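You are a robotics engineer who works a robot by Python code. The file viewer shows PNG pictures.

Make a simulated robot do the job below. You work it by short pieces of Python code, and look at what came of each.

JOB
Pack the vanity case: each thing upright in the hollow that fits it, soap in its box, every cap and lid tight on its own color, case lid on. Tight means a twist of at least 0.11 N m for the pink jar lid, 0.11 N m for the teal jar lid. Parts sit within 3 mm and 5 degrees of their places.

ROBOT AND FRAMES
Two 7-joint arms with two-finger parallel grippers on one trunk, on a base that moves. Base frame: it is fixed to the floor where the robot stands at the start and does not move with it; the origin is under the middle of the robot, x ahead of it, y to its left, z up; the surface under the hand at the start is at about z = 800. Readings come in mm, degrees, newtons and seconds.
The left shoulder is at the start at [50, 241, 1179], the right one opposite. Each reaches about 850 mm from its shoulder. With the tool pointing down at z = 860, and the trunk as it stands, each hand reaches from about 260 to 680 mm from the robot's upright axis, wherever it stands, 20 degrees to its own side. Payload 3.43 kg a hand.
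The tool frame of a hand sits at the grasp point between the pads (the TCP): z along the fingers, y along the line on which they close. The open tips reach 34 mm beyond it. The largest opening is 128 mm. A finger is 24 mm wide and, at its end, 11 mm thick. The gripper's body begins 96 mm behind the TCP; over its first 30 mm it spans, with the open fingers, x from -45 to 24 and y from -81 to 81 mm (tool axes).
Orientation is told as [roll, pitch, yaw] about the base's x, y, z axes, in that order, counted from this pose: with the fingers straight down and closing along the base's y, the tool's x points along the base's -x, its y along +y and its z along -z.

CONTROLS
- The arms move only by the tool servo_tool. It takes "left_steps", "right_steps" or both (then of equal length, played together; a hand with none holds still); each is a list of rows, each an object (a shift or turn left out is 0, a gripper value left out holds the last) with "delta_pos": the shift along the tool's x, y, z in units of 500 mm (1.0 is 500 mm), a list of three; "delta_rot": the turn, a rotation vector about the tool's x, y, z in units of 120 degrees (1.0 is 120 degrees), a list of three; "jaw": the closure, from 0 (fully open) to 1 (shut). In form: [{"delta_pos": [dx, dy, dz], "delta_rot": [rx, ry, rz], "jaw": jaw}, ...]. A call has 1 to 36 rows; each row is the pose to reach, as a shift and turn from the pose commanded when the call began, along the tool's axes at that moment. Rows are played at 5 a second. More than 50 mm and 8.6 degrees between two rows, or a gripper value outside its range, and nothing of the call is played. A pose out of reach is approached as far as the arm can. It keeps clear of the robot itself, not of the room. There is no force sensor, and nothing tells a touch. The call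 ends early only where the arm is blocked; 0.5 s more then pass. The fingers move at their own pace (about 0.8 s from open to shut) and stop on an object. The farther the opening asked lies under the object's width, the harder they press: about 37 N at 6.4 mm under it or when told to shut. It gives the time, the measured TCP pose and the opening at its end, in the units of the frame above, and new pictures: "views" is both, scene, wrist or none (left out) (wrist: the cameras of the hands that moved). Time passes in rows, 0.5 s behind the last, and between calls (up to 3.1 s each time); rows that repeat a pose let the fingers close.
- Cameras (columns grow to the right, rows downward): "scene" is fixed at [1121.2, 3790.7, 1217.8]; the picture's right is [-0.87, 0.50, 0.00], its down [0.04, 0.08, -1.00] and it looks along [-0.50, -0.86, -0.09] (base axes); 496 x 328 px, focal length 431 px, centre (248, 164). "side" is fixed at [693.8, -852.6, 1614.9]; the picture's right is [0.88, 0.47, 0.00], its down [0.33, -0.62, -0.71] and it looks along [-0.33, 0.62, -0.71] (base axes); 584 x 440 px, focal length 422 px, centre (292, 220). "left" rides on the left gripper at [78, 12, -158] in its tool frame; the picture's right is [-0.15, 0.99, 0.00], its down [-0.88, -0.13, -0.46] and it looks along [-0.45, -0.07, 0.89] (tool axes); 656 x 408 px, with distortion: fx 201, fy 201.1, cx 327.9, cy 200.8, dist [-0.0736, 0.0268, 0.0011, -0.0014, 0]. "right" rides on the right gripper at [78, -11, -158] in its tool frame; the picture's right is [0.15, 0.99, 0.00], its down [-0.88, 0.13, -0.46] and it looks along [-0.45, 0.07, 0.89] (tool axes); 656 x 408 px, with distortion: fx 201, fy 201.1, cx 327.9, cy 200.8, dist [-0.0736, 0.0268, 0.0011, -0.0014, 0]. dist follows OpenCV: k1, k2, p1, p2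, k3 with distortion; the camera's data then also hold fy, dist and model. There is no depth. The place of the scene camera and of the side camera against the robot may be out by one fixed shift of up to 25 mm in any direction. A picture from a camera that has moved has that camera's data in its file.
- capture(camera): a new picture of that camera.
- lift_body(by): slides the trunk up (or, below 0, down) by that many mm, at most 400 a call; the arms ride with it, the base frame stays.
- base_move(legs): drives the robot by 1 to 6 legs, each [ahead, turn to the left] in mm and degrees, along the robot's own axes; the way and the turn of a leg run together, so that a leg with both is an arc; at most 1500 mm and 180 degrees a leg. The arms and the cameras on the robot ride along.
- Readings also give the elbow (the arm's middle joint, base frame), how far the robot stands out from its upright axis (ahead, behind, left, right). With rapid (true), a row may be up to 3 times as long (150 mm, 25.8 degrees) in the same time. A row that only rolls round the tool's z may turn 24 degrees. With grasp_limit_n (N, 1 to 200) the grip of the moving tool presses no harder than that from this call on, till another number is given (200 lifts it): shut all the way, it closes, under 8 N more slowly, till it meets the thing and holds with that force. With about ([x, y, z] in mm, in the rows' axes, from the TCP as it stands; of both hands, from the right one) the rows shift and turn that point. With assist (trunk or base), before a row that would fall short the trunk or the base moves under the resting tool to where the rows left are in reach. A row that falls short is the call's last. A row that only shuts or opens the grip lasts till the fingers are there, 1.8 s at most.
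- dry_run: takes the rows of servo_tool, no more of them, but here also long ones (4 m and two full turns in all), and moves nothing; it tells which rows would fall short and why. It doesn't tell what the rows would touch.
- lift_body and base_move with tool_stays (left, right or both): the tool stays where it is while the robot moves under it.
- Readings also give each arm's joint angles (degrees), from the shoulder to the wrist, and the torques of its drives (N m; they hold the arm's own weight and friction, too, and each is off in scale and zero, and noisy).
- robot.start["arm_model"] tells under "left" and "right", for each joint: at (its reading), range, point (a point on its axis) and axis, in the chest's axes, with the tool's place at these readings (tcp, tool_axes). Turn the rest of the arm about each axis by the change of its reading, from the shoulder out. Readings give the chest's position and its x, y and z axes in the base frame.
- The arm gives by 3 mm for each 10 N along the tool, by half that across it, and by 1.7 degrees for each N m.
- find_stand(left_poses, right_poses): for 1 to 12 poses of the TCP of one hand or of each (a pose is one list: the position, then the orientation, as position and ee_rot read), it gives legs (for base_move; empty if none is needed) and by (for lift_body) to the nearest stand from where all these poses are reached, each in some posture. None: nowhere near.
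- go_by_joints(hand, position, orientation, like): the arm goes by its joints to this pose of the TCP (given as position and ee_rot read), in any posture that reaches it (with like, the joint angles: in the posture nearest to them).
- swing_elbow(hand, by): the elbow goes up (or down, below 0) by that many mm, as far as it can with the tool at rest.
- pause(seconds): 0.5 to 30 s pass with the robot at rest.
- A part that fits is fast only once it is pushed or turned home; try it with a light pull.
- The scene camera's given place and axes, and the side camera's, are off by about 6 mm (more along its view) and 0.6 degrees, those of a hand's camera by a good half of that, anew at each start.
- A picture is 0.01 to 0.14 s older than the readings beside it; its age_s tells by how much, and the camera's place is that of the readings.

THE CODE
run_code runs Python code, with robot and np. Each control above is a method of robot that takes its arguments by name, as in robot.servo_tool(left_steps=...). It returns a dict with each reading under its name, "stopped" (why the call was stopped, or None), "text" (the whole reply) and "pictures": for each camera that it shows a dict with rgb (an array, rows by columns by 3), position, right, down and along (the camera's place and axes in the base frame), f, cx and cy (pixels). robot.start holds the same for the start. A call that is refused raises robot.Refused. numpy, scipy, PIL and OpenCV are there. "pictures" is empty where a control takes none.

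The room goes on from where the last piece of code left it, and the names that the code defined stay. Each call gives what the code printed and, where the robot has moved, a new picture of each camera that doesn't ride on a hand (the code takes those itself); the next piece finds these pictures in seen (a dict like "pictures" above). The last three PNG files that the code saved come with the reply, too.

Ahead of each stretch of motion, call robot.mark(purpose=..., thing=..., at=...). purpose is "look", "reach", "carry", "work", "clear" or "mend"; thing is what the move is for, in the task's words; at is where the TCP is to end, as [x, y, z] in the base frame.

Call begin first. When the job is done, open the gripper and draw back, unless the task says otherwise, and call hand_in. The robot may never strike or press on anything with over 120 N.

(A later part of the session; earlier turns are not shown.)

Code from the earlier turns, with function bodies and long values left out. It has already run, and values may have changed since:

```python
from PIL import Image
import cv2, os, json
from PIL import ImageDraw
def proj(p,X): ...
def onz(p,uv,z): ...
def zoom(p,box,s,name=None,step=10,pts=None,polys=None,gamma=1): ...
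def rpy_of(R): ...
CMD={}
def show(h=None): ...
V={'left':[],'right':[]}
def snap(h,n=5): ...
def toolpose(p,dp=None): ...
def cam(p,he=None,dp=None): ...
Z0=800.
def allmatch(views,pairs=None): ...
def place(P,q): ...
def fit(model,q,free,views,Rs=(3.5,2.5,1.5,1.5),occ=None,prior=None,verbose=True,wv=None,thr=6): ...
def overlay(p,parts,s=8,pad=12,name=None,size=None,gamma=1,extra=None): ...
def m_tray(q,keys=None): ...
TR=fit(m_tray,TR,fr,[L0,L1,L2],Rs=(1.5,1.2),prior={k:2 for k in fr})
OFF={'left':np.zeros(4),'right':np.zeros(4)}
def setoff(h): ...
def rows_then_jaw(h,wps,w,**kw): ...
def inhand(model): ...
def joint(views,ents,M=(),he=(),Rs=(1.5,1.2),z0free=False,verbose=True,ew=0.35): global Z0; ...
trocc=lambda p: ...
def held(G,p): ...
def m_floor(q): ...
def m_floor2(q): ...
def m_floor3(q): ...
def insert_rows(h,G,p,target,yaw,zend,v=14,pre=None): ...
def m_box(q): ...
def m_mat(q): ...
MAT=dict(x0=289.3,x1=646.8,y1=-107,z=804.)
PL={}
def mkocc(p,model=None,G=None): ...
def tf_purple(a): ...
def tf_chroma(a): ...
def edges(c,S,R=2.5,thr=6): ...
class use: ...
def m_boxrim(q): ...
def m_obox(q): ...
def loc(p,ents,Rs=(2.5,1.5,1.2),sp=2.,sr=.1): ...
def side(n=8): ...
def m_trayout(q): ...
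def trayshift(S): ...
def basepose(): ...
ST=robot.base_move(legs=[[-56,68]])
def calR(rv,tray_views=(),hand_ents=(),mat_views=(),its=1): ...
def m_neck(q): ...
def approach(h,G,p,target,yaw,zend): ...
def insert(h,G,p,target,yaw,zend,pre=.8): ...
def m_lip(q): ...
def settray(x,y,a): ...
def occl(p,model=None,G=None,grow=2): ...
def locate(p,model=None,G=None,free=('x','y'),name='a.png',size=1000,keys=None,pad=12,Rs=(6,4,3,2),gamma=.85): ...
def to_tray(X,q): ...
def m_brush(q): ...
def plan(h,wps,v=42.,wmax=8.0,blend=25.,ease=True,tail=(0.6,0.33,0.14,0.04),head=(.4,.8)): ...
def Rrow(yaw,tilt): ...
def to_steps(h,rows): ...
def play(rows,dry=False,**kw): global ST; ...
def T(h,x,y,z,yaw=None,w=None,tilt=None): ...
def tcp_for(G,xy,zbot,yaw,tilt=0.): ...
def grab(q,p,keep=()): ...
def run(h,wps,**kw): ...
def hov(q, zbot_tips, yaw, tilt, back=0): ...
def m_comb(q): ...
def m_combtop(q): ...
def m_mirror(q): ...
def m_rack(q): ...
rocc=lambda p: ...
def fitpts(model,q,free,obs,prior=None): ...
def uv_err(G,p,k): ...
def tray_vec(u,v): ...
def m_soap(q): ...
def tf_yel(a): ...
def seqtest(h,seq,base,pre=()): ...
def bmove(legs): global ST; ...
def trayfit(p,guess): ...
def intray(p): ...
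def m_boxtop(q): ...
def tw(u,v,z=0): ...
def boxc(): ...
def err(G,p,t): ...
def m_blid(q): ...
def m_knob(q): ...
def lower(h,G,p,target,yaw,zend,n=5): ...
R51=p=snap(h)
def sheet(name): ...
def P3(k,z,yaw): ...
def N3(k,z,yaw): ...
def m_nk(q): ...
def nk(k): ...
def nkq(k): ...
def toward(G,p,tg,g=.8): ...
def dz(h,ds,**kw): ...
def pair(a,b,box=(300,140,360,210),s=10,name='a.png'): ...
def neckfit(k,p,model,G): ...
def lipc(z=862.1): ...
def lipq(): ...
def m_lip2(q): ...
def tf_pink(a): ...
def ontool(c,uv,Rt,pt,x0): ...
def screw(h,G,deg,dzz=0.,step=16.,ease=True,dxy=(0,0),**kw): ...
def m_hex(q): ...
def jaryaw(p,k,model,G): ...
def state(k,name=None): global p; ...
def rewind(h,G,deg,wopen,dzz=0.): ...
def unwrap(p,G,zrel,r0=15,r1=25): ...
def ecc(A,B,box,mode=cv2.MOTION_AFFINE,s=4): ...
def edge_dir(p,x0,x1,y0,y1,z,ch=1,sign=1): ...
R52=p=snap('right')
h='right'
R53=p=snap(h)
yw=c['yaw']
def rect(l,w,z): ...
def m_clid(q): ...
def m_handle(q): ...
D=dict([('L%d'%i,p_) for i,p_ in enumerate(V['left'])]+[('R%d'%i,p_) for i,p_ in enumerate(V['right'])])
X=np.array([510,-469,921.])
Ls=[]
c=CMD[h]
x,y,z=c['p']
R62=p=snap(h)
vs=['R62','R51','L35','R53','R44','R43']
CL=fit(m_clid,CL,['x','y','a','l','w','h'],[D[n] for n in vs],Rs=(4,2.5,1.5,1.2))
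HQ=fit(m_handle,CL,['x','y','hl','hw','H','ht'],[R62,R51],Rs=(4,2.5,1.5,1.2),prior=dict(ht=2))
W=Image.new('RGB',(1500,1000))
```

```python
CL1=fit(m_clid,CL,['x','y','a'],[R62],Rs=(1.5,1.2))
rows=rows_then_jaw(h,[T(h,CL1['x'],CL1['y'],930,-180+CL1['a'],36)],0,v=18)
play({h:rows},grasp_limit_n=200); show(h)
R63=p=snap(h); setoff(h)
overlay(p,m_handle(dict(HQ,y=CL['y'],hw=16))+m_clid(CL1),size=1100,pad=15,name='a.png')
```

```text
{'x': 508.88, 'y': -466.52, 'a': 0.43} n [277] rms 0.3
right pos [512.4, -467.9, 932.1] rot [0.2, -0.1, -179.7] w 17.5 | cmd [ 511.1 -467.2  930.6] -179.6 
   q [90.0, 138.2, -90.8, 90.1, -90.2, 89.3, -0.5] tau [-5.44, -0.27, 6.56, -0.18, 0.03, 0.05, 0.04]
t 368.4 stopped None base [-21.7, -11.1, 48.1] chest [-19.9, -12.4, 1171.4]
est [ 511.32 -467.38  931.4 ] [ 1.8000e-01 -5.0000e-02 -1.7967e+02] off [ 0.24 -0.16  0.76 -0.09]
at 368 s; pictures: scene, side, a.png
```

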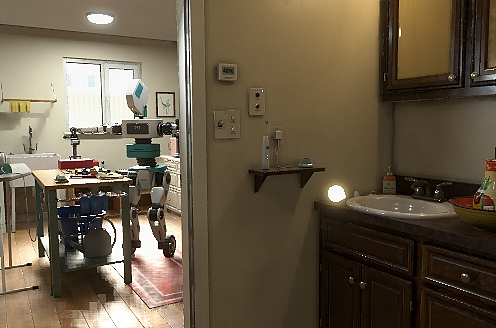

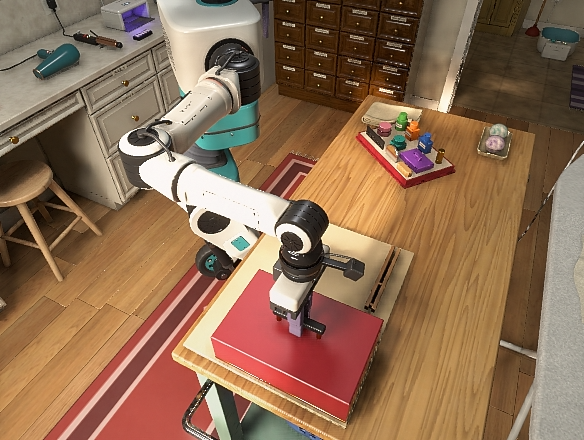

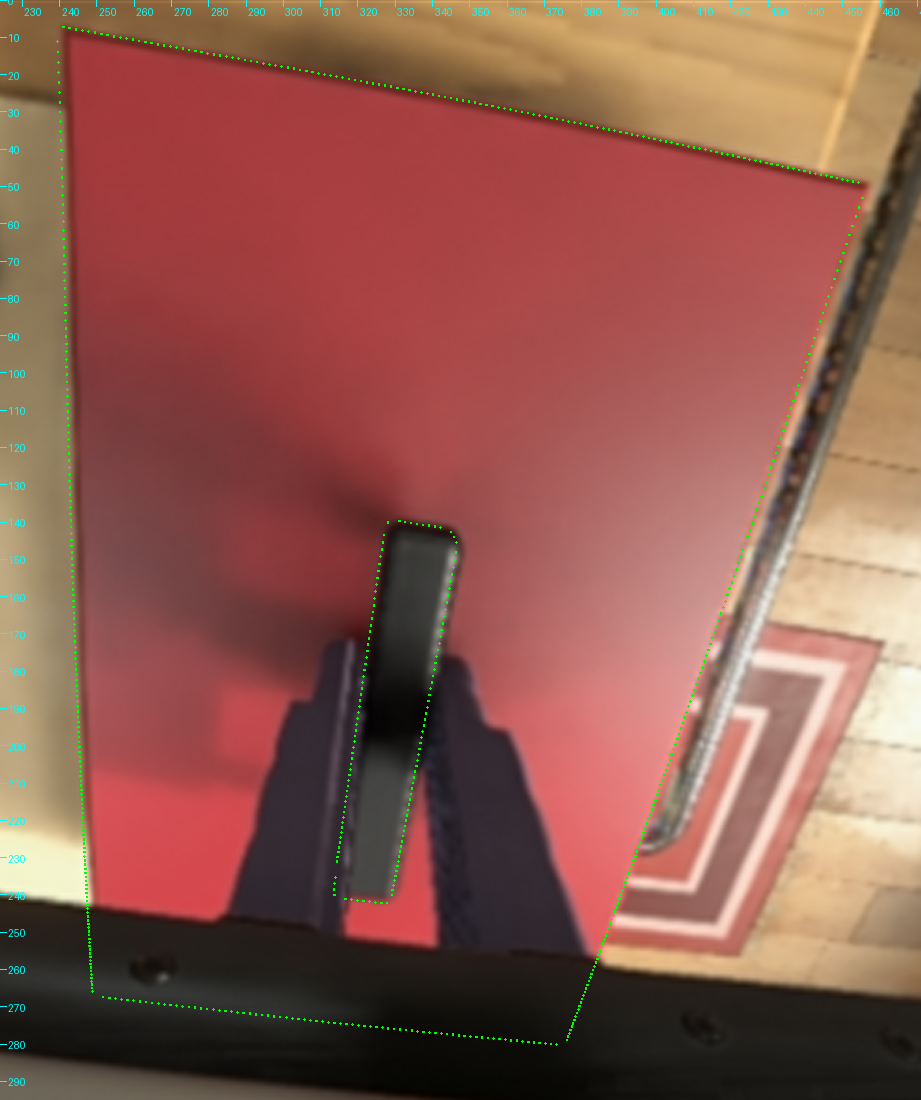

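```python
R=V['right']; L=V['left']
for pp in (R[55],R[57],R[61],L[81]): occl(pp)
vs=[R[55],R[57],R[61],L[81],L[70],L[75],L[37],L[22]]
M=allmatch(vs); print([(vs.index(m['i']) if False else [id(v) for v in vs].index(id(m['i'])),[id(v) for v in vs].index(id(m['j'])),len(m['W'])) for m in M])
ents=[dict(model=m_tray,q=dict(TR),free=['x','y','a'],views=[pp],occ=trocc,ds=2,prior=dict(x=5,y=5,a=2)) for pp in (R[55],R[57],R[61],L[81])]
joint(vs,ents,M,Rs=(2.5,1.5,1.2))
```

```text
[(1, 0, 71), (2, 0, 56), (2, 1, 58), (3, 0, 30), (3, 1, 24), (3, 2, 18), (4, 0, 17), (4, 1, 17), (4, 2, 15), (4, 3, 6), (5, 0, 36), (5, 1, 32), (5, 2, 27), (5, 3, 36), (6, 0, 23), (6, 1, 22), (6, 2, 20), (6, 3, 52), (6, 4, 25), (6, 5, 17), (7, 0, 11), (7, 1, 10), (7, 2, 9), (7, 3, 7), (7, 4, 36), (7, 5, 4), (7, 6, 30)]
dp [[0.67, -1.11, 0.27, 0.04, 0.0, 0.08], [0.63, -0.28, -0.12, 0.04, 0.0, -0.01], [-0.21, -0.05, 0.48, -0.02, 0.03, -0.05], [-0.01, 0.76, -0.06, 0.01, -0.01, 0.01], [0.19, -0.35, 0.27, -0.0, 0.02, 0.03], [-0.96, 0.37, 0.32, -0.01, -0.05, -0.08], [-0.24, 0.58, -0.5, -0.03, 0.03, 0.05], [-0.04, 0.12, -0.44, 0.03, 0.05, -0.0]]
{'x': (498.92, 0.28), 'y': (285.52, 0.3), 'a': (-38.46, 0.13)} [133]
{'x': (498.83, 0.28), 'y': (285.57, 0.29), 'a': (-38.45, 0.12)} [142]
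{'x': (499.04, 0.27), 'y': (286.59, 0.29), 'a': (-38.47, 0.11)} [148]
{'x': (499.27, 0.33), 'y': (285.74, 0.34), 'a': (-38.44, 0.14)} [130]
at 368 s; pictures: none, as the robot has not moved
```

```python
TREF=vs
for pp in (R[59],R[60]): occl(pp)
M2=allmatch(TREF+[R[59],R[60]],pairs=lambda i,j:i>=len(TREF))
ents=[dict(model=m_tray,q=dict(TR),free=['x','y','a'],views=[pp],occ=trocc,ds=1.5,prior=dict(x=5,y=5,a=2)) for pp in (R[59],R[60],R[61])]
joint([R[59],R[60]],ents,M2,Rs=(2.5,1.5,1.2))
TREF=TREF+[R[60]]
settray(*[np.mean([e['q'][k] for e in ents[1:]]) for k in 'xya']); print(TR['x'],TR['y'],TR['a'])
# lid
vs2=[R62,R63,R51,R53,R52]
M3=allmatch(vs2); print([len(m['W']) for m in M3])
e1=dict(model=m_clid,q=dict(CL),free=['x','y','a','l','w','h'],views=[R62,R51,R53],ds=2)
e2=dict(model=m_mat,q=dict(MAT),free=[],views=[R62,R63,R51,R52,R53],ds=4)
joint(vs2,[e1],M3,Rs=(2,1.5,1.2)); CL=e1['q']
CL3=fit(m_clid,CL,['x','y','a'],[R63],Rs=(2,1.5,1.2)); CL4=fit(m_clid,CL,['x','y','a','w'],[R63],Rs=(2,1.5,1.2))
print(grab(CL3,R63))
HQ=dict(CL,hw=17.7,hl=101,H=122,ht=16)
with use(tf_chroma):
    print(fit(m_handle,HQ,['x','y','hl','hw','H'],[R62,R63,R51],Rs=(2,1.5,1.2))['x'])
```

```text
dp [[0.79, 0.78, 1.05, -0.08, 0.02, -0.08], [-0.31, -1.12, -0.74, -0.12, -0.01, -0.0]]
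{'x': (499.01, 0.14), 'y': (286.9, 0.17), 'a': (-38.4, 0.09)} [193]
{'x': (498.91, 0.16), 'y': (285.56, 0.18), 'a': (-38.54, 0.1)} [194]
{'x': (499.03, 0.14), 'y': (286.6, 0.14), 'a': (-38.47, 0.09)} [197]
498.9718321711614 286.07806956413503 -38.502157575684436
[13, 25, 19, 12, 22, 56]
dp [[-0.06, -0.13, 0.56, 0.0, 0.03, 0.0], [-0.5, 0.33, 0.5, 0.05, 0.03, 0.01], [0.09, -0.24, 0.45, -0.04, -0.02, 0.05], [-0.59, 0.28, -0.36, 0.04, 0.03, -0.02], [1.06, -0.24, -0.37, -0.08, -0.08, -0.0]]
{'x': (509.12, 0.41), 'y': (-466.72, 0.37), 'a': (0.45, 0.09), 'l': (277.29, 0.67), 'w': (182.03, 0.49), 'h': (82.53, 0.42)} [210, 141, 149]
{'x': 509.12, 'y': -467.06, 'a': 0.44} n [392] rms 0.39
{'x': 509.12, 'y': -467.02, 'a': 0.44, 'w': 181.88} n [396] rms 0.38
{'x': np.float64(1.5190393873332564), 'y': np.float64(-0.2833778508261362), 'z': np.float64(-123.90810969438324), 'a': np.float64(-179.90406409329648), 'l': np.float64(277.28514184650743), 'w': np.float64(182.03220957272262), 'h': np.float64(82.53032497394477), 'hl': 102, 'hw': 15, 'ht': 12, 'H': 120, 'ry': np.float64(0.07966911861869443), 'rx': np.float64(-0.13399073296766112)}
{'x': 509.49, 'y': -467.28, 'hl': 98.13, 'hw': 15.13, 'H': 122.35} n [122, 59, 22] rms 0.41
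509.49297715376656
at 368 s; pictures: none, as the robot has not moved
```

```python
G=grab(CL3,R63); G.update(x=1.35)
settray(499.0,286.4,-38.47)
def tc(z=808.): return tw(TR['cu'],TR['cv'],z)
YAW=TR['a']-G['a']-360; print(YAW)
tp=tcp_for(G,tc()[:2],808,YAW); print(tp)
st=tw(30,-135,1022); print(st)
robot.mark(purpose='carry',thing='case lid',at=[tp[0],tp[1],tp[2]])
ok=run(h,[(511,-467,1010,-179.6),(505,-130,1030,-203),(st[0],st[1],1022,YAW)],blend=[55,150],v=36)
R64=p=snap(h)
overlay(p,m_tray(TR)[:1]+inhand(m_clid)(G,p),size=1300,pad=60,name='a.png')
```

```text
-218.56593590670352
[500.39158595 285.65553038 931.90810969]
[ 438.50387481  162.04076698 1022.        ]
24 rows: every row is in reach
right pos [438.3, 161.0, 1021.4] rot [0.0, 0.0, 141.8] w 17.5 | cmd [ 438.5  162.  1022. ] -218.6 
   q [91.0, 49.1, -75.9, 107.2, -84.8, 103.9, 145.1] tau [12.84, -0.04, 7.19, -0.33, -0.08, -0.03, -0.01]
t 373.7 stopped None base [-21.7, -11.1, 48.1] chest [-18.7, -12.0, 1174.0]
at 374 s; pictures: scene, side, a.png
```

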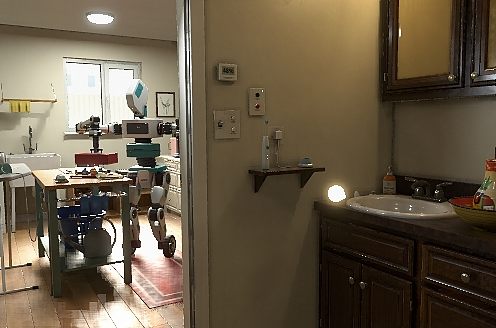

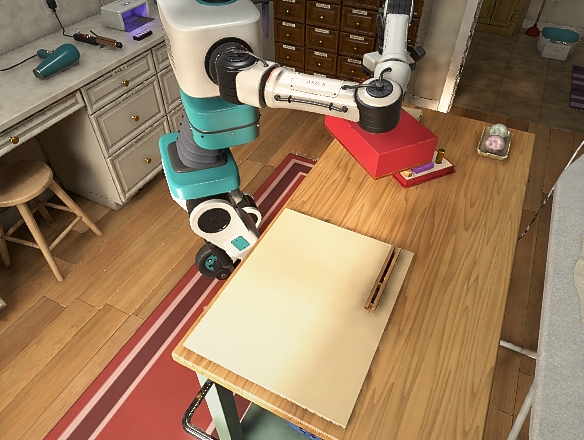

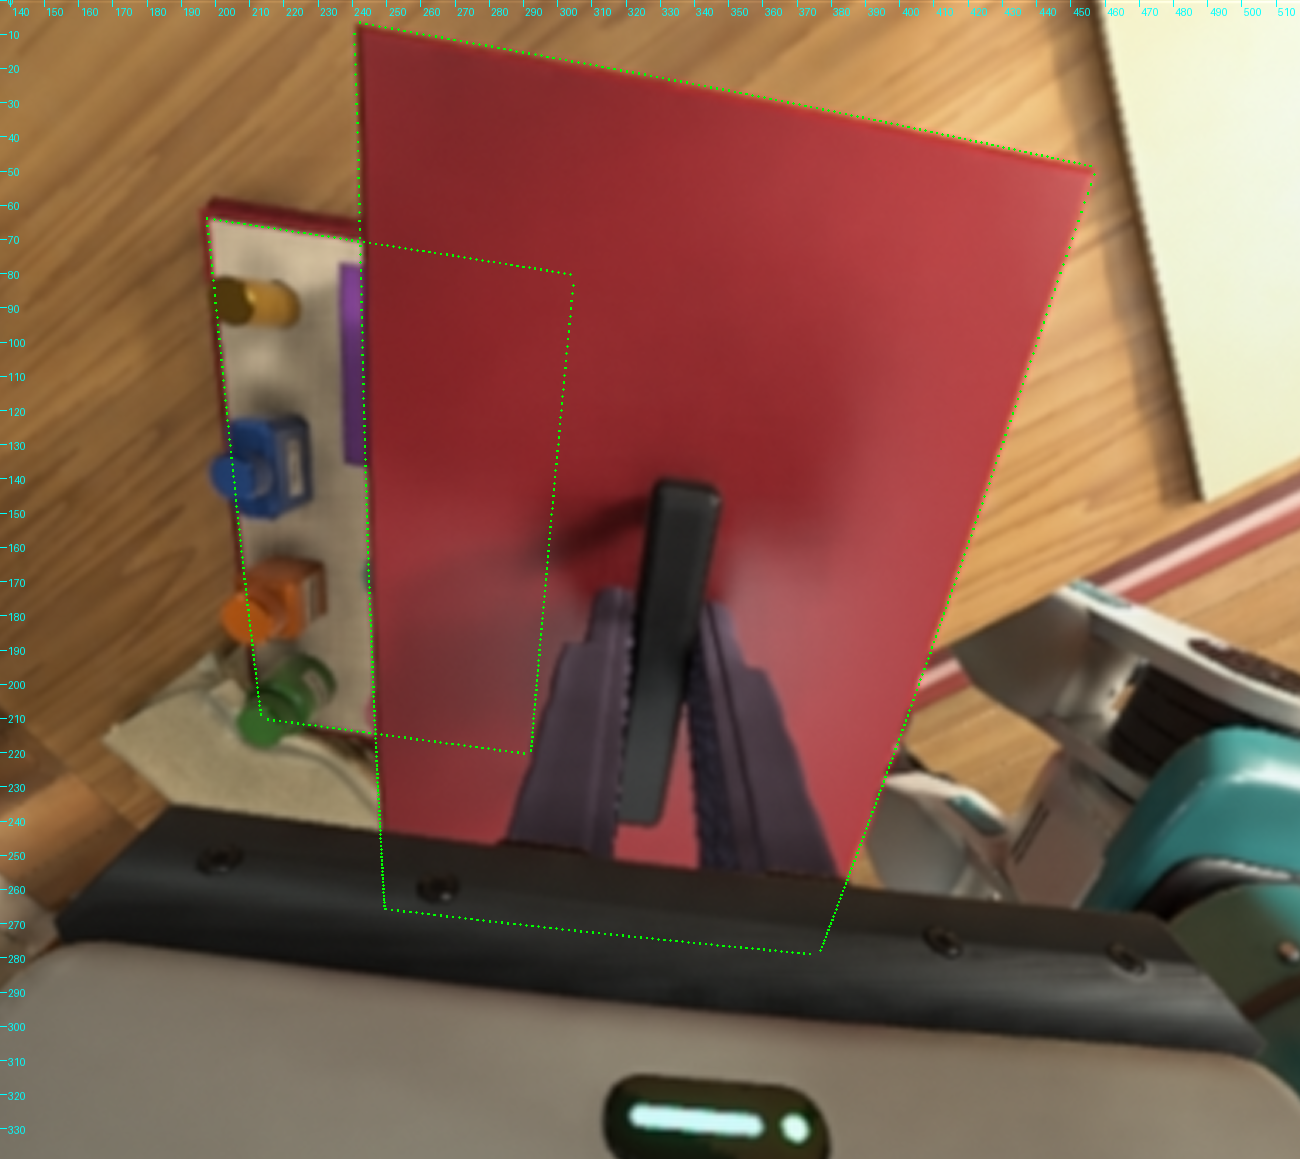

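```python
G1=dict(G); joint([],[dict(model=m_clid,q=G1,free=['x','y','a'],views=[R64],hand=True,ew=1)],Rs=(2,1.5,1.2))
G2=dict(G); joint([],[dict(model=m_clid,q=G2,free=['x','y','a'],views=[R63],hand=True,ew=1)],Rs=(2,1.5,1.2))
print('handle shift',ecc(R63,R64,(322,134,352,152),mode=cv2.MOTION_TRANSLATION))
occl(R64,m_clid,G,3)
M4=allmatch(TREF+[R64],pairs=lambda i,j:i>=len(TREF)); print([len(m['W']) for m in M4])
e=dict(model=m_tray,q=dict(TR),free=['x','y','a'],views=[R64],occ=trocc,ds=1.5,prior=dict(x=5,y=5,a=2))
joint([R64],[e],M4,Rs=(2.5,1.5,1.2)); setoff(h); print(TR['x'],TR['y'],TR['a'])
overlay(R64,m_tray(e['q'])[:1],size=1100,pad=10,name='a.png')
```

```text
{'x': (1.62, 0.02), 'y': (-0.29, 0.04), 'a': (-179.9, 0.02)} [300]
{'x': (1.52, 0.03), 'y': (-0.28, 0.04), 'a': (-179.9, 0.02)} [295]
handle shift (0.7259, [[1.0, 0.0], [0.0, 1.0]], array([ 0.15, -0.51]))
[12, 10, 9, 9, 10, 18, 9]
dp [[0.47, -0.07, -0.05, -0.0, -0.02, -0.04]]
{'x': (499.55, 0.32), 'y': (286.16, 0.69), 'a': (-38.64, 0.39)} [57]
est [ 437.91  161.86 1021.69] [ 1.0000e-02 -3.0000e-02  1.4173e+02] off [-0.6  -0.18 -0.31  0.29]
499.0 286.4 -38.47
at 374 s; pictures: a.png
```

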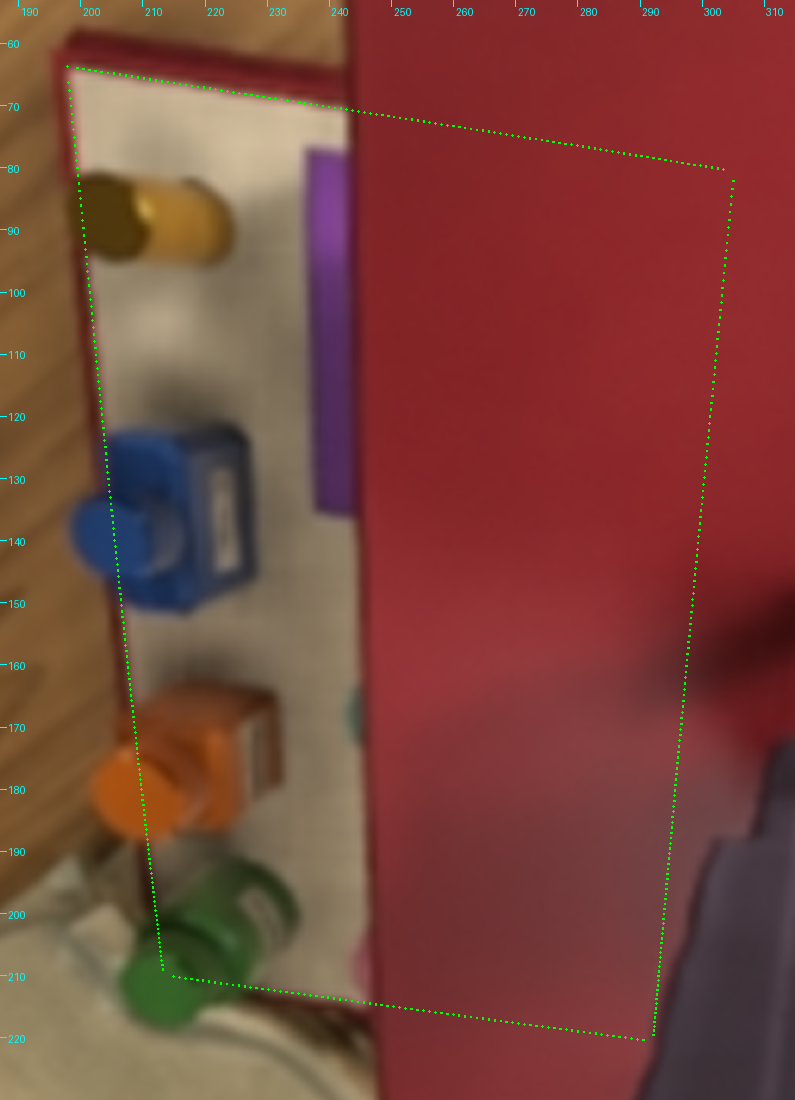

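```python
settray(499.15,286.3,-38.48); G.update(x=1.45)
YAW=TR['a']-G['a']-360; tp=tcp_for(G,tc()[:2],834,YAW); print(tp,YAW)
OFF[h]=np.array([-.6,0,-.3,.15])
ok=run(h,[T(h,tp[0],tp[1],1022,YAW),T(h,*tp,YAW)],blend=22,v=24)
R65=p=snap(h)
overlay(p,m_tray(TR)[:1]+inhand(m_clid)(G,p),size=1400,pad=200,name='a.png')
```

```text
[500.61963424 285.49293238 957.90810969] -218.5759359067035
12 rows: every row is in reach
right pos [498.4, 285.1, 957.2] rot [-0.4, 0.0, 141.2] w 17.5 | cmd [501.2 285.5 958.2] -218.7 
   q [87.0, 28.4, -81.0, 71.1, -95.3, 96.0, 128.9] tau [16.26, 0.0, 6.19, 0.62, -0.05, 0.15, 0.01]
t 376.6 stopped None base [-21.7, -11.1, 48.1] chest [-18.7, -12.1, 1174.0]
at 377 s; pictures: scene, side, a.png
```

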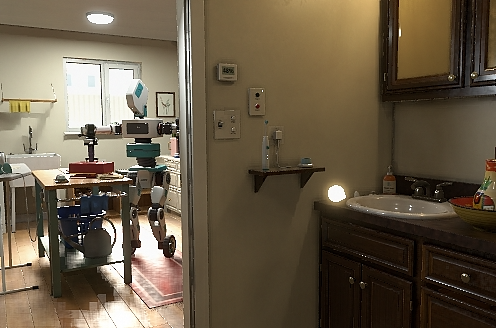

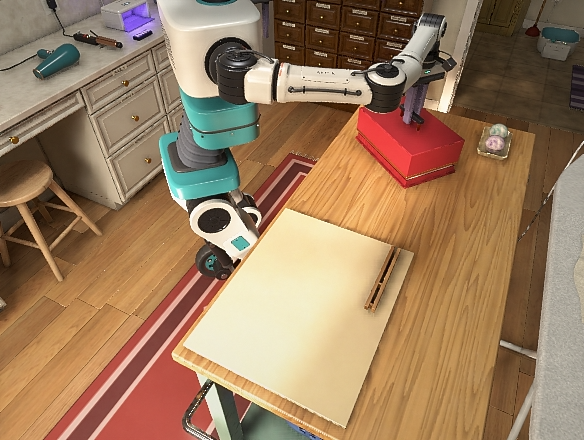

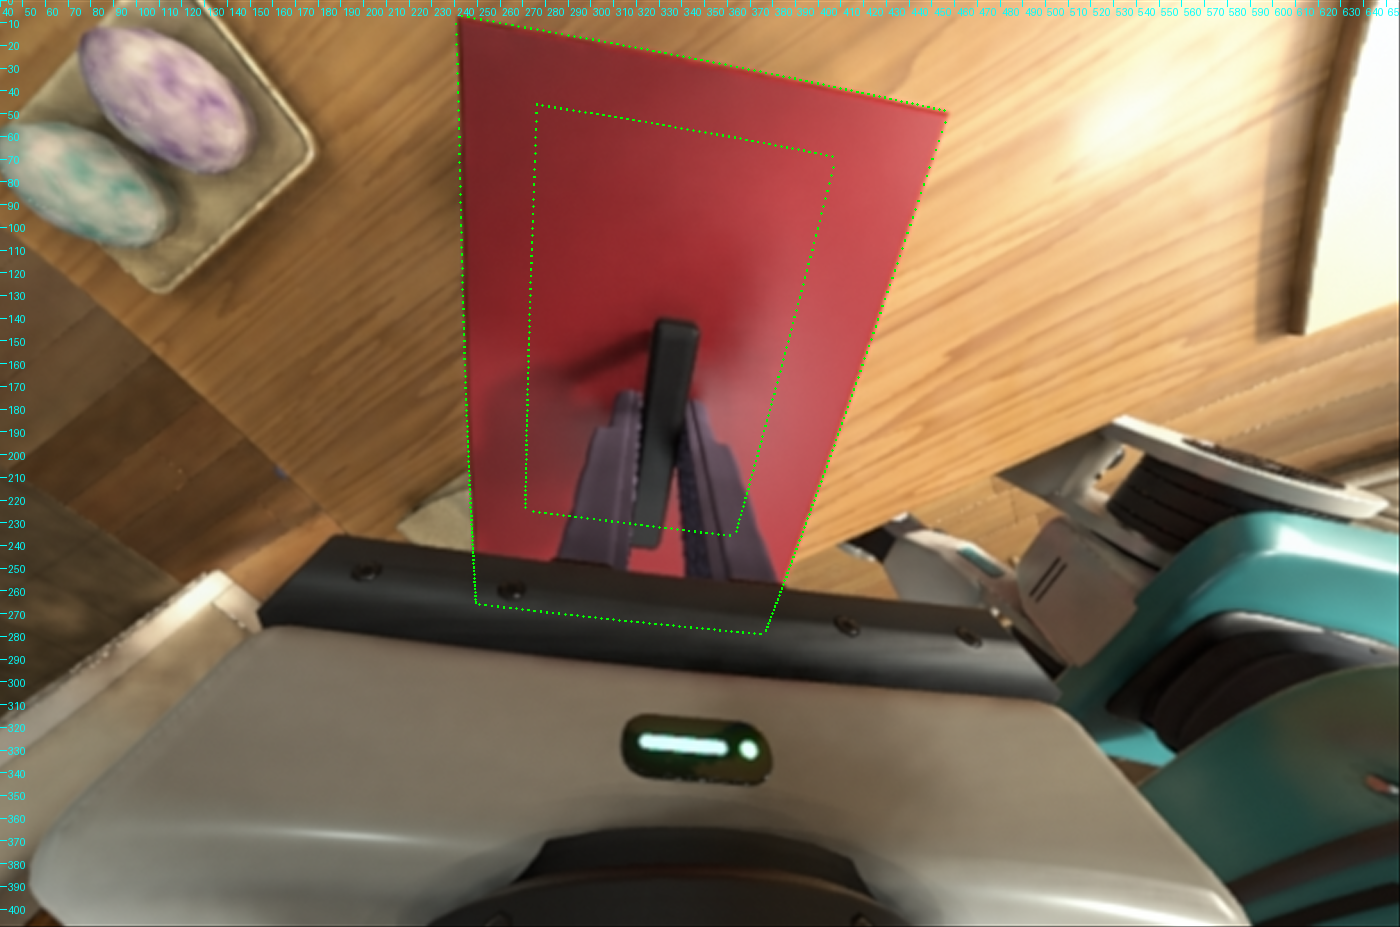

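```python
print(onz(cam(R65),[150,174],800).round(1),onz(cam(R65),[110,141],800).round(1),onz(cam(R65),[612,90],807.5).round(1))
def m_tedge(q): return [('line',np.array([[x,q['y1']+q['s']*(x-600)/100,Z0] for x in np.linspace(560,800,7)]))]
def m_medge(q): return [('line',np.array([[x,q['y1'],807.5] for x in np.linspace(300,640,9)]))]
TE_=dict(y1=float(onz(cam(R65),[150,174],800)[1]),s=0.)
allv_=TREF+[R64,R65]
W=Image.new('RGB',(1500,900)); k=0
for pp in (R65,R64,V['right'][61],V['left'][81]):
    for mm,qq in ((m_tedge,TE_),(m_medge,dict(y1=-107.3))):
        try:
            im=overlay(pp,mm(qq),size=370,pad=10); W.paste(im,(k%4*375,k//4*450))
        except Exception as ex: pass
        k+=1
W.save('a.png')
```

```text
[630.  571.6 800. ] [700.9 580.5 800. ] [384.3 -98.  807.5]
at 377 s; pictures: a.png
```

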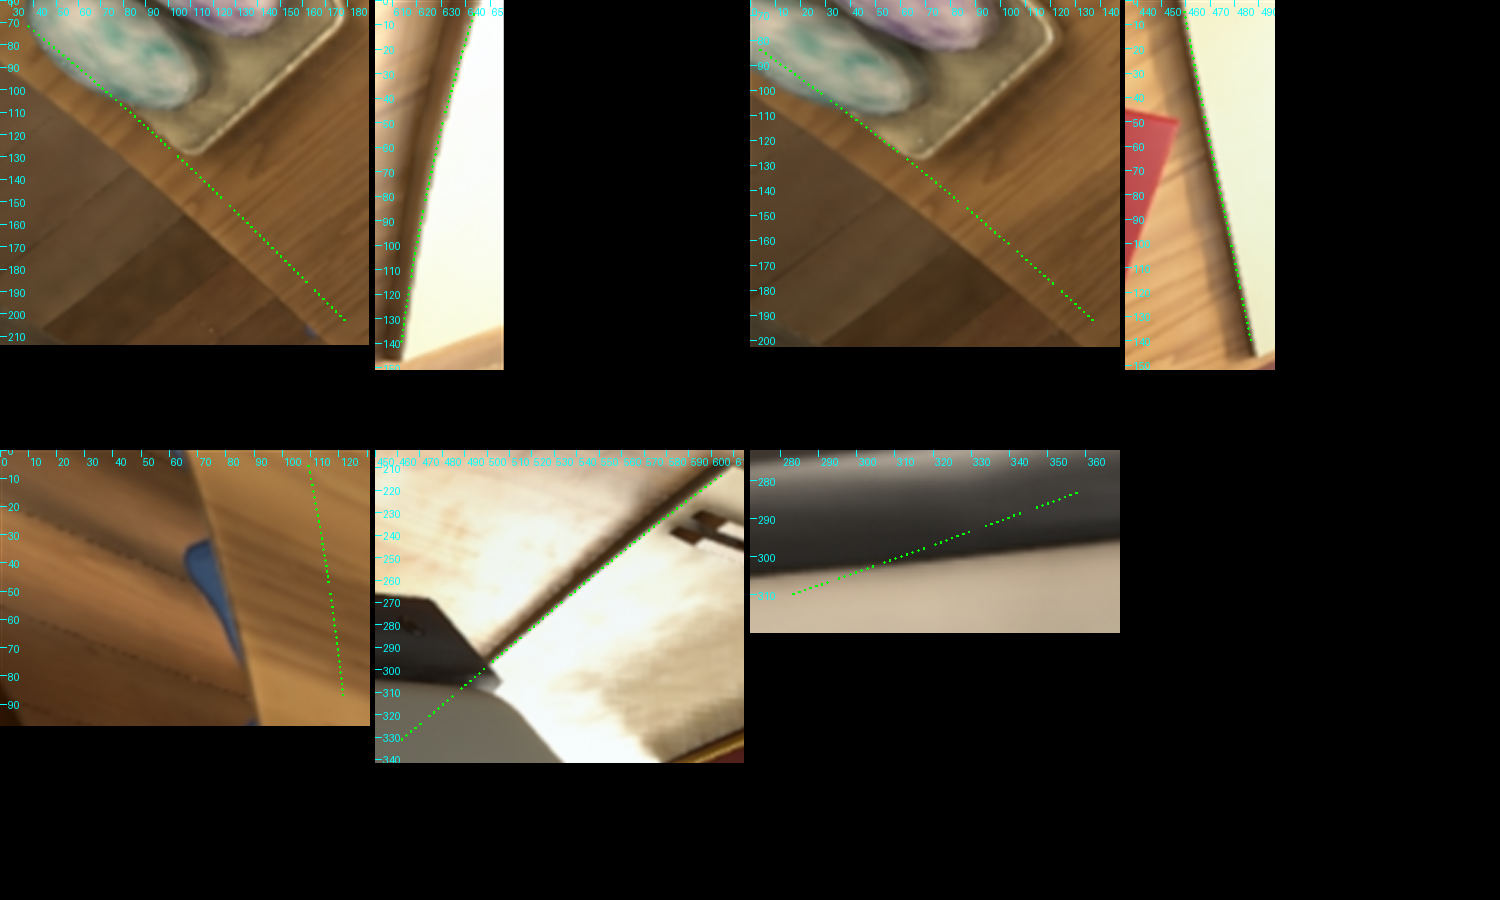

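```python
R=V['right']; L=V['left']
TE_=dict(y1=605.,s=0.)
for pp in (R65,R64,R[61],R[57]): print(fit(m_tedge,TE_,['y1','s'],[pp],Rs=(6,3,1.5),thr=3))
```

```text
{'y1': 604.17, 's': 1.07} n [124] rms 0.31
{'y1': np.float64(604.1744825445503), 's': np.float64(1.0705504680244269)}
{'y1': 604.5, 's': 1.12} n [99] rms 0.21
{'y1': np.float64(604.5009577755234), 's': np.float64(1.1179998334018142)}
{'y1': 604.81, 's': 0.85} n [46] rms 0.44
{'y1': np.float64(604.8098321286794), 's': np.float64(0.8455563830362813)}
{'y1': 603.45, 's': 0.8} n [47] rms 0.41
{'y1': np.float64(603.4531586497661), 's': np.float64(0.8047620175181966)}
at 377 s; pictures: none, as the robot has not moved
```

```python
def m_medge(q): return [('line',np.array([[x,q['y1']+q['s']*(x-450)/100,807.5] for x in np.linspace(300,640,9)]))]
TE_=dict(y1=604.2,s=1.0); ME_=dict(y1=-107.6,s=.8)
VS=[R[55],R[57],R[59],R[60],R[61],R64,R65,L[81],L[37],L[75]]
MM=allmatch(VS)
et=dict(model=m_tedge,q=TE_,free=['y1','s'],views=VS[:7],ds=2)
em=dict(model=m_medge,q=ME_,free=['y1','s'],views=VS[:7],ds=3,ew=.2)
es=[dict(model=m_tray,q=dict(TR),free=['x','y','a'],views=v,occ=trocc,ds=2,prior=dict(x=5,y=5,a=2)) for v in ([R[55],R[57],L[81]],[R[59]],[R[60]],[R[61]],[R64])]
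joint(VS,[et,em]+es,MM,Rs=(2,1.5,1.2)); setoff(h)
print('lid bottom',held(G,R65),'tray',tc())
```

```text
dp [[0.53, -1.02, 0.27, 0.06, -0.01, 0.08], [0.49, -0.14, -0.11, 0.06, -0.0, -0.02], [0.68, 0.86, 1.05, -0.07, 0.03, -0.09], [-0.44, -0.98, -0.76, -0.12, -0.01, -0.0], [-0.33, -0.07, 0.44, -0.0, 0.02, -0.05], [0.6, -0.24, -0.54, 0.0, -0.03, 0.0], [0.22, -0.06, 0.12, -0.04, 0.03, 0.06], [-0.25, 0.6, -0.06, 0.06, -0.02, 0.04], [-0.39, 0.58, -0.51, -0.04, 0.02, 0.07], [-1.1, 0.48, 0.41, 0.01, -0.05, -0.08]]
{'y1': (603.75, 0.33), 's': (1.22, 0.27)} [36, 35, 19, 34, 30, 75, 92]
{'y1': (-107.07, 0.44), 's': (1.47, 0.31)} [33, 37, 38, 38, 39, 42, 40]
{'x': (498.81, 0.22), 'y': (285.71, 0.22), 'a': (-38.45, 0.08)} [132, 142, 126]
{'x': (498.89, 0.25), 'y': (287.02, 0.26), 'a': (-38.41, 0.11)} [146]
{'x': (498.78, 0.26), 'y': (285.7, 0.27), 'a': (-38.54, 0.12)} [147]
{'x': (498.91, 0.25), 'y': (286.62, 0.26), 'a': (-38.46, 0.11)} [147]
{'x': (499.43, 0.41), 'y': (285.84, 0.84), 'a': (-38.6, 0.47)} [42]
est [498.63 285.59 957.42] [-4.000e-01  9.000e-02  1.413e+02] off [-2.59  0.09 -0.79  0.02]
lid bottom [498.36364265 287.27067195 833.5125764 ] tray [499.66275034 286.6186216  808.        ]
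at 377 s; pictures: none, as the robot has not moved
```

```python
settray(499.0,286.3,-38.48)
S=side(16)
b=held(G,R65); lq=dict(CL,x=b[0],y=b[1],z=b[2],a=-38.6)
fq=dict(x=tc()[0],y=tc()[1],z=800,a=TR['a'],l=278,w=183,h=8)
def m_fl(q): return [('line',place(np.array([[-q['l']/2,-q['w']/2,0],[q['l']/2,-q['w']/2,0],[q['l']/2,q['w']/2,0]]),q))]
def m_lb(q): 
    l,w=q['l']/2,q['w']/2
    return [('line',place(np.array([[-l,-w,q['h']-2],[-l,-w,4]]),q)),('line',place(np.array([[l,w,q['h']-2],[l,w,4]]),q)),('line',place(np.array([[l,-w,q['h']-2],[l,-w,4]]),q))]
overlay(S,m_fl(fq),size=1400,pad=30,name='a.png',extra=m_clid(lq)+m_lb(lq))
```

```text
at 377 s; pictures: a.png
```

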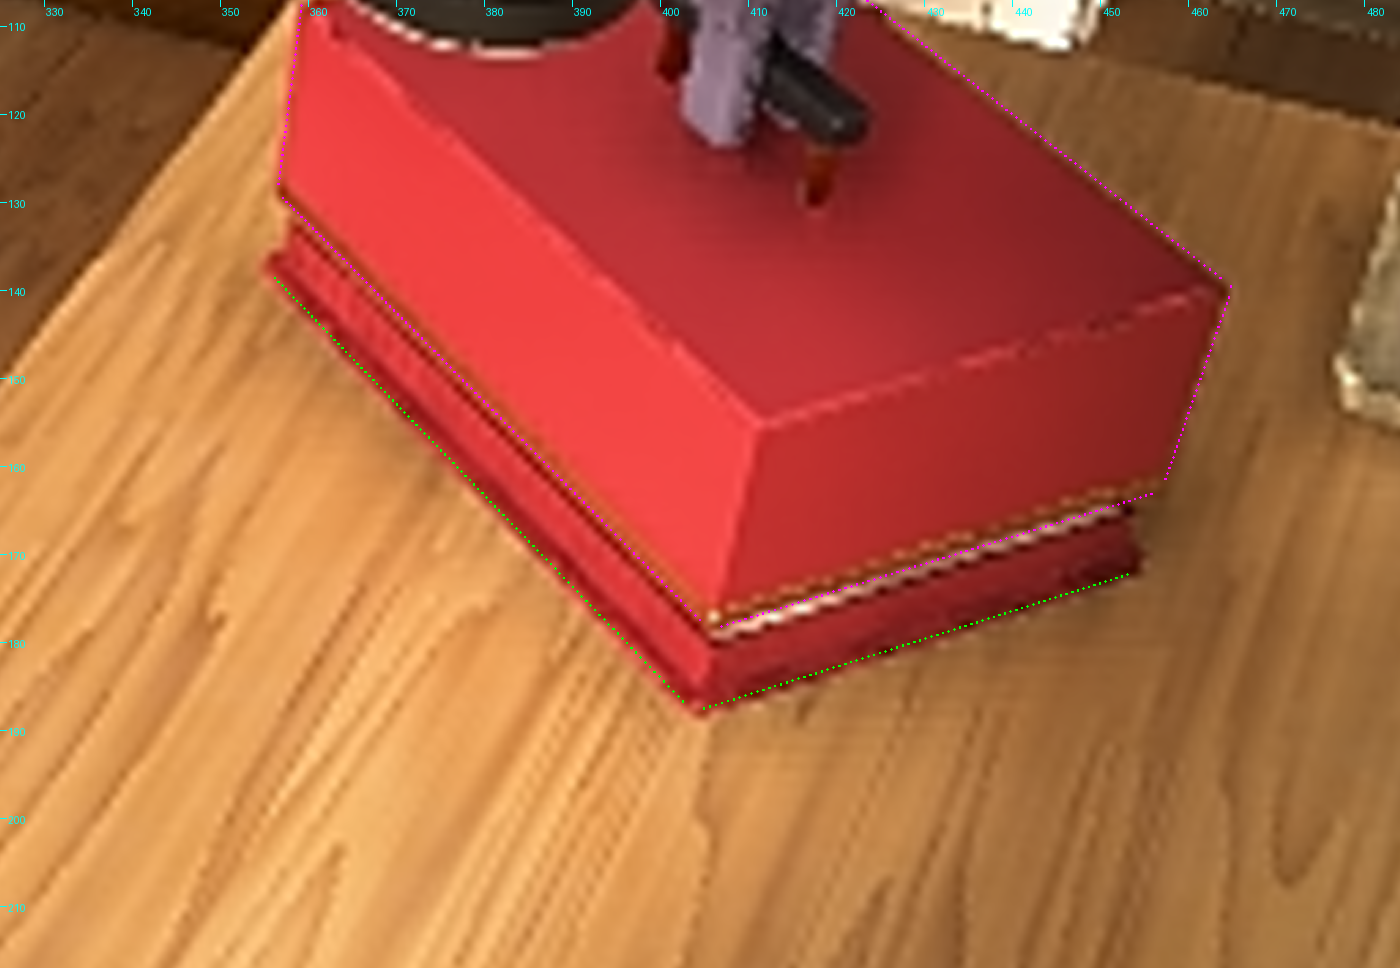

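```python
def locw(p,refs):
    M_=allmatch(refs+[p],pairs=lambda i,j:i>=len(refs))
    joint([p],[dict(et,free=[],views=[p]),dict(em,free=[],views=[p])],M_,Rs=(2,1.5,1.2)); setoff(h)
    print('err',err(G,p,tc()),'yaw err',round((TR['a']-(rpy_of(toolpose(p)[0])[2]+G['a'])+180)%360-180,2))
lower(h,G,R65,toward(G,R65,tc(),.65),TR['a'],829.8,n=3)
R66=p=snap(h); locw(p,[R65,R64,R[61],R[57]])
```

```text
correction [ 0.75 -0.42 -3.71] yaw 0.13
right pos [500.9, 286.0, 955.5] rot [-0.6, -0.3, 141.2] w 17.5 | cmd [502.  285.1 954.5] -218.6 
   q [86.7, 28.5, -81.0, 70.9, -95.4, 95.5, 128.6] tau [15.33, -0.09, 5.64, 0.67, -0.06, 0.27, 0.03]
t 377.6 stopped None base [-21.7, -11.1, 48.1] chest [-18.8, -12.1, 1174.0]
dp [[-0.06, -0.97, -0.25, -0.04, -0.06, 0.05]]
{} [92]
{} [37]
est [499.97 285.53 954.81] [ -0.62  -0.25 141.29] off [-2.    0.46  0.31 -0.11]
err [  0.94  -1.06 -22.91] yaw err 0.13
at 378 s; pictures: scene, side
```

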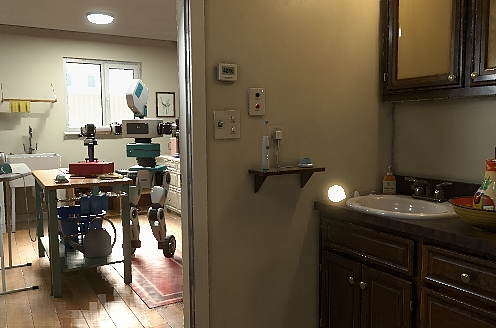

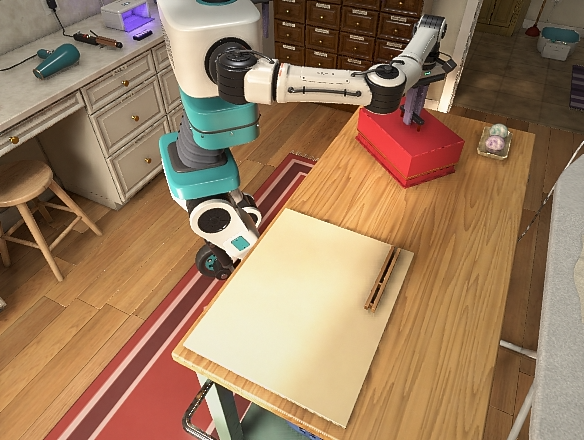

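```python
G1=dict(G); joint([],[dict(model=m_clid,q=G1,free=['x','y','a'],views=[R66],hand=True,ew=1)],Rs=(2,1.5,1.2))
if abs(G1['x']-1.6)<.5 and abs(G1['y']+.29)<.4:
    lower(h,G,R66,toward(G,R66,tc(),.6),None,823.,n=5)
    R67=p=snap(h); locw(p,[R65,R66,R64,R[61]])
    G1=dict(G); joint([],[dict(model=m_clid,q=G1,free=['x','y','a'],views=[p],hand=True,ew=1)],Rs=(2,1.5,1.2))
```

```text
{'x': (1.7, 0.02), 'y': (-0.56, 0.04), 'a': (-180.02, 0.02)} [301]
correction [ 0.05 -0.85 -7.91] yaw 0
right pos [500.9, 284.7, 950.7] rot [-0.4, -0.6, 141.3] w 17.5 | cmd [502.  284.2 946.6] -218.6 
   q [86.2, 28.9, -80.9, 71.0, -95.4, 95.0, 128.3] tau [12.21, -0.36, 3.37, 0.69, -0.04, 0.27, -0.1]
t 379.1 stopped None base [-21.6, -11.1, 48.1] chest [-18.8, -12.1, 1175.2]
dp [[1.01, -0.97, 0.27, 0.01, -0.1, 0.04]]
{} [95]
{} [35]
est [500.6  284.65 951.33] [ -0.57  -0.52 141.4 ] off [-1.42  0.43  4.75 -0.  ]
err [  0.5   -0.65 -19.45] yaw err 0.02
{'x': (2.06, 0.02), 'y': (-0.98, 0.05), 'a': (-180.29, 0.02)} [300]
at 379 s; pictures: scene, side
```

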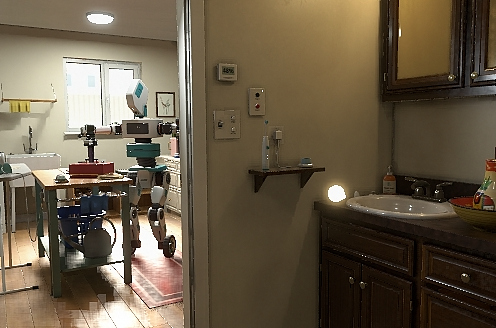

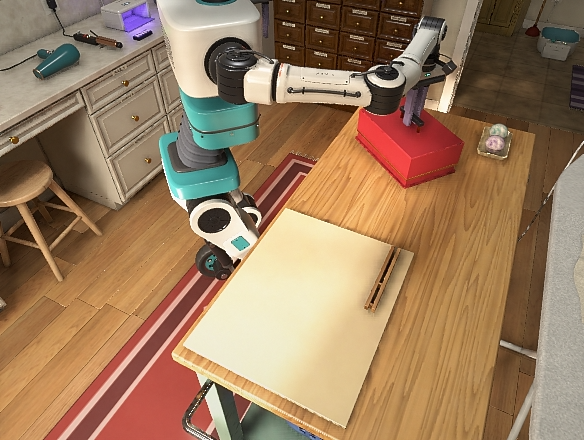

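```python
S2_=side(16)
def m_ctop(q):
    # pose of the lid by its top face (x,y,z = centre of the top)
    return [('hull',place(np.vstack([rect(q['l'],q['w'],-q['h']),rect(q['l'],q['w'],-1),rect(q['l']-2,q['w']-2,0)]),q))]
def intool(p,G): 
    q=dict(G); q['z']=G['z']+G['h']; return q
res_={}
for nm,pp in (('R63',R63),('R64',R64),('R65',R65),('R66',R66),('R67',R67)):
    q=intool(pp,G); q.update(x=1.55,y=-.29); e=dict(model=m_ctop,q=q,free=['x','y','a','rx','ry'],views=[pp],hand=True,ew=1,prior=dict(x=2,y=2,a=1,rx=2,ry=2)); print(nm,end=' '); joint([],[e],Rs=(2,1.5,1.2))
W=Image.new('RGB',(1500,1300))
W.paste(zoom(S,(345,115,470,195),8),(0,0)); W.paste(zoom(S2_,(345,115,470,195),8),(0,650)); W.save('a.png')
print(ST['right_joint torques'])
```

```text
R63 {'x': (1.6, 0.05), 'y': (-0.32, 0.11), 'a': (-179.94, 0.03), 'rx': (0.16, 0.13), 'ry': (0.02, 0.06)} [293]
R64 {'x': (1.42, 0.05), 'y': (0.05, 0.12), 'a': (-179.84, 0.03), 'rx': (-0.34, 0.13), 'ry': (-0.36, 0.06)} [297]
R65 {'x': (1.54, 0.05), 'y': (-0.14, 0.12), 'a': (-179.93, 0.03), 'rx': (-0.16, 0.13), 'ry': (-0.2, 0.06)} [301]
R66 {'x': (1.58, 0.05), 'y': (-0.23, 0.12), 'a': (-180.01, 0.03), 'rx': (-0.24, 0.13), 'ry': (-0.26, 0.06)} [301]
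R67 {'x': (1.72, 0.05), 'y': (-0.44, 0.12), 'a': (-180.18, 0.03), 'rx': (-0.6, 0.13), 'ry': (-0.56, 0.06)} [299]
[12.21, -0.36, 3.37, 0.69, -0.04, 0.27, -0.1]
at 379 s; pictures: a.png
```

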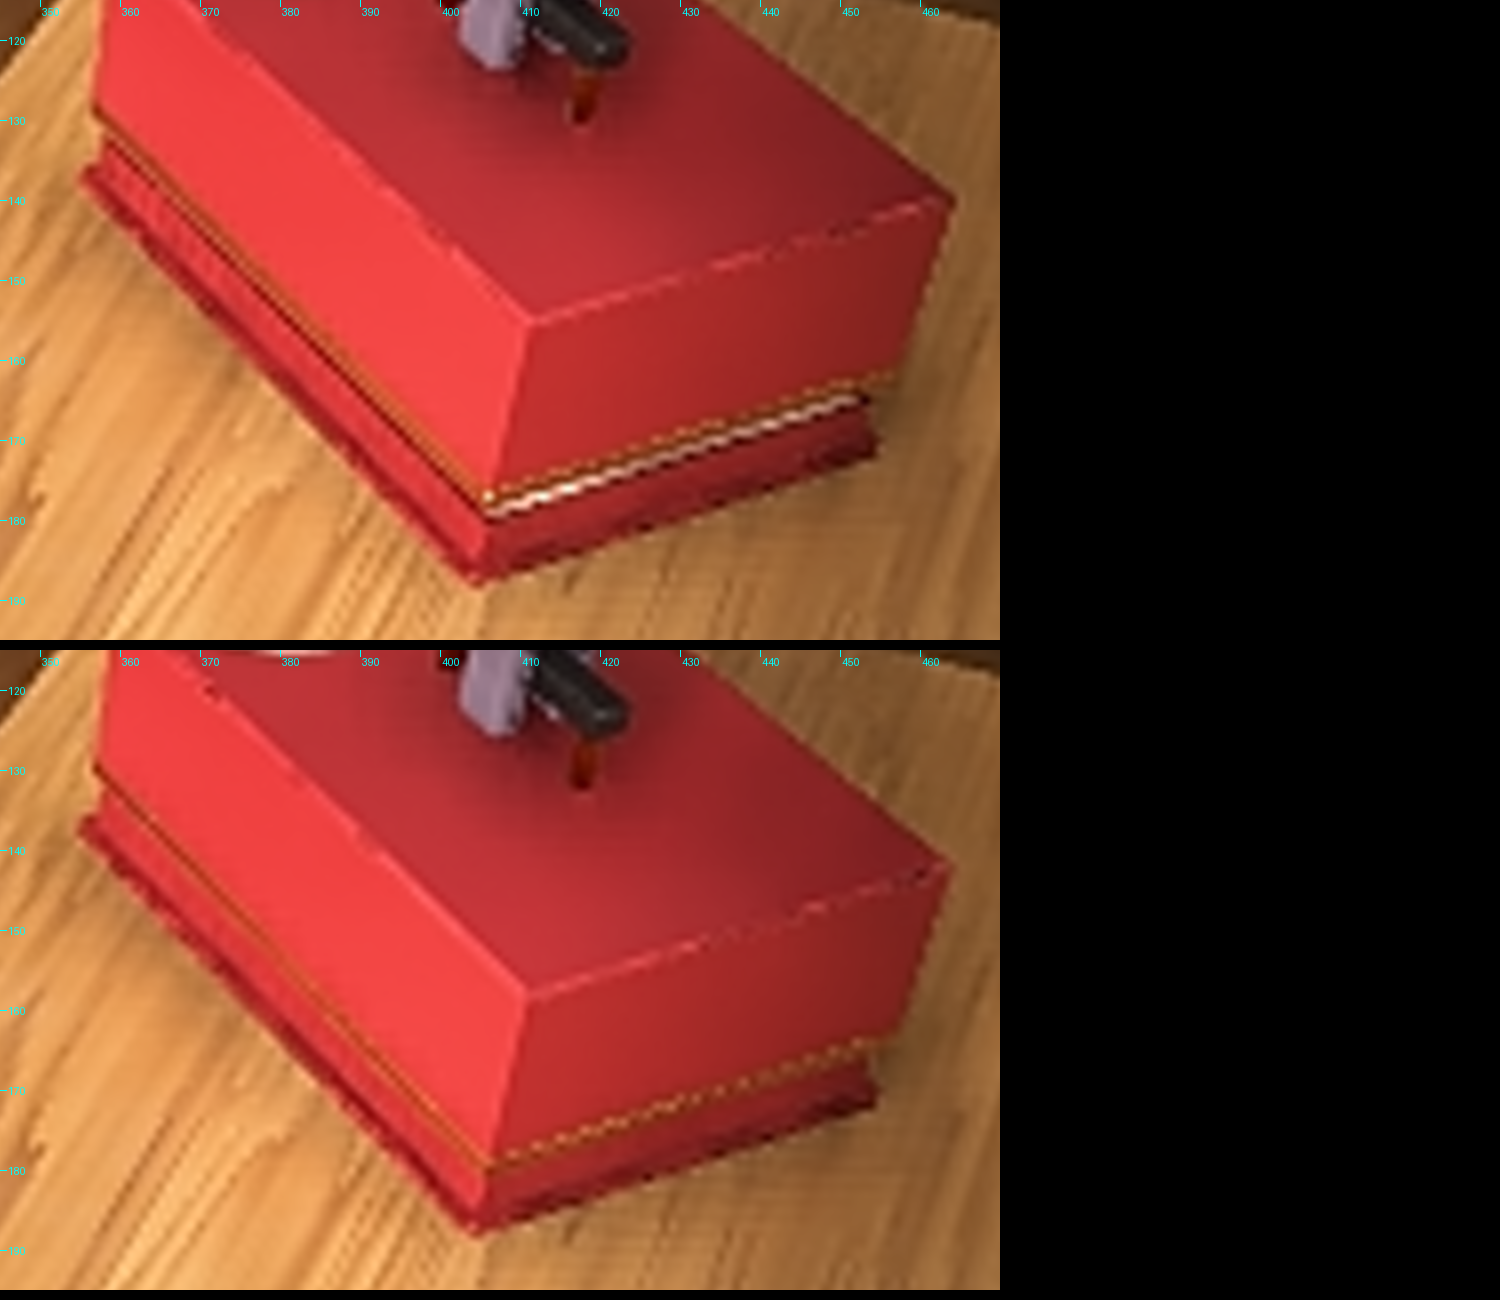

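```python
L=V['left']; R=V['right']
ims=[]
for n,pp in (('L0',L[0]),('L1',L[1]),('L60',L[60]),('L44',L[44]),('L70',L[70]),('L75',L[75]),('R26',R[26]),('R36',R[36]),('R39',R[39]),('R55',R[55]),('L5',L[5]),('L16',L[16])):
    c=cam(pp); uv=proj(c,np.array([[300,390,815],[490,390,815],[490,600,815],[300,600,815.]]))
    b=[max(0,int(uv[:,0].min())),max(0,int(uv[:,1].min())),min(655,int(uv[:,0].max())),min(300,int(uv[:,1].max()))]
    if b[2]-b[0]<20 or b[3]-b[1]<20: continue
    s=min(495/(b[2]-b[0]),395/(b[3]-b[1])); im=zoom(c,b,s,step=20); ImageDraw.Draw(im).text((60,40),n,fill=(255,0,0)); ims.append(im)
W=Image.new('RGB',(1500,400*((len(ims)+2)//3)))
for i,im in enumerate(ims): W.paste(im,(i%3*500,i//3*400))
W.save('a.png')
```

```text
at 379 s; pictures: a.png
```

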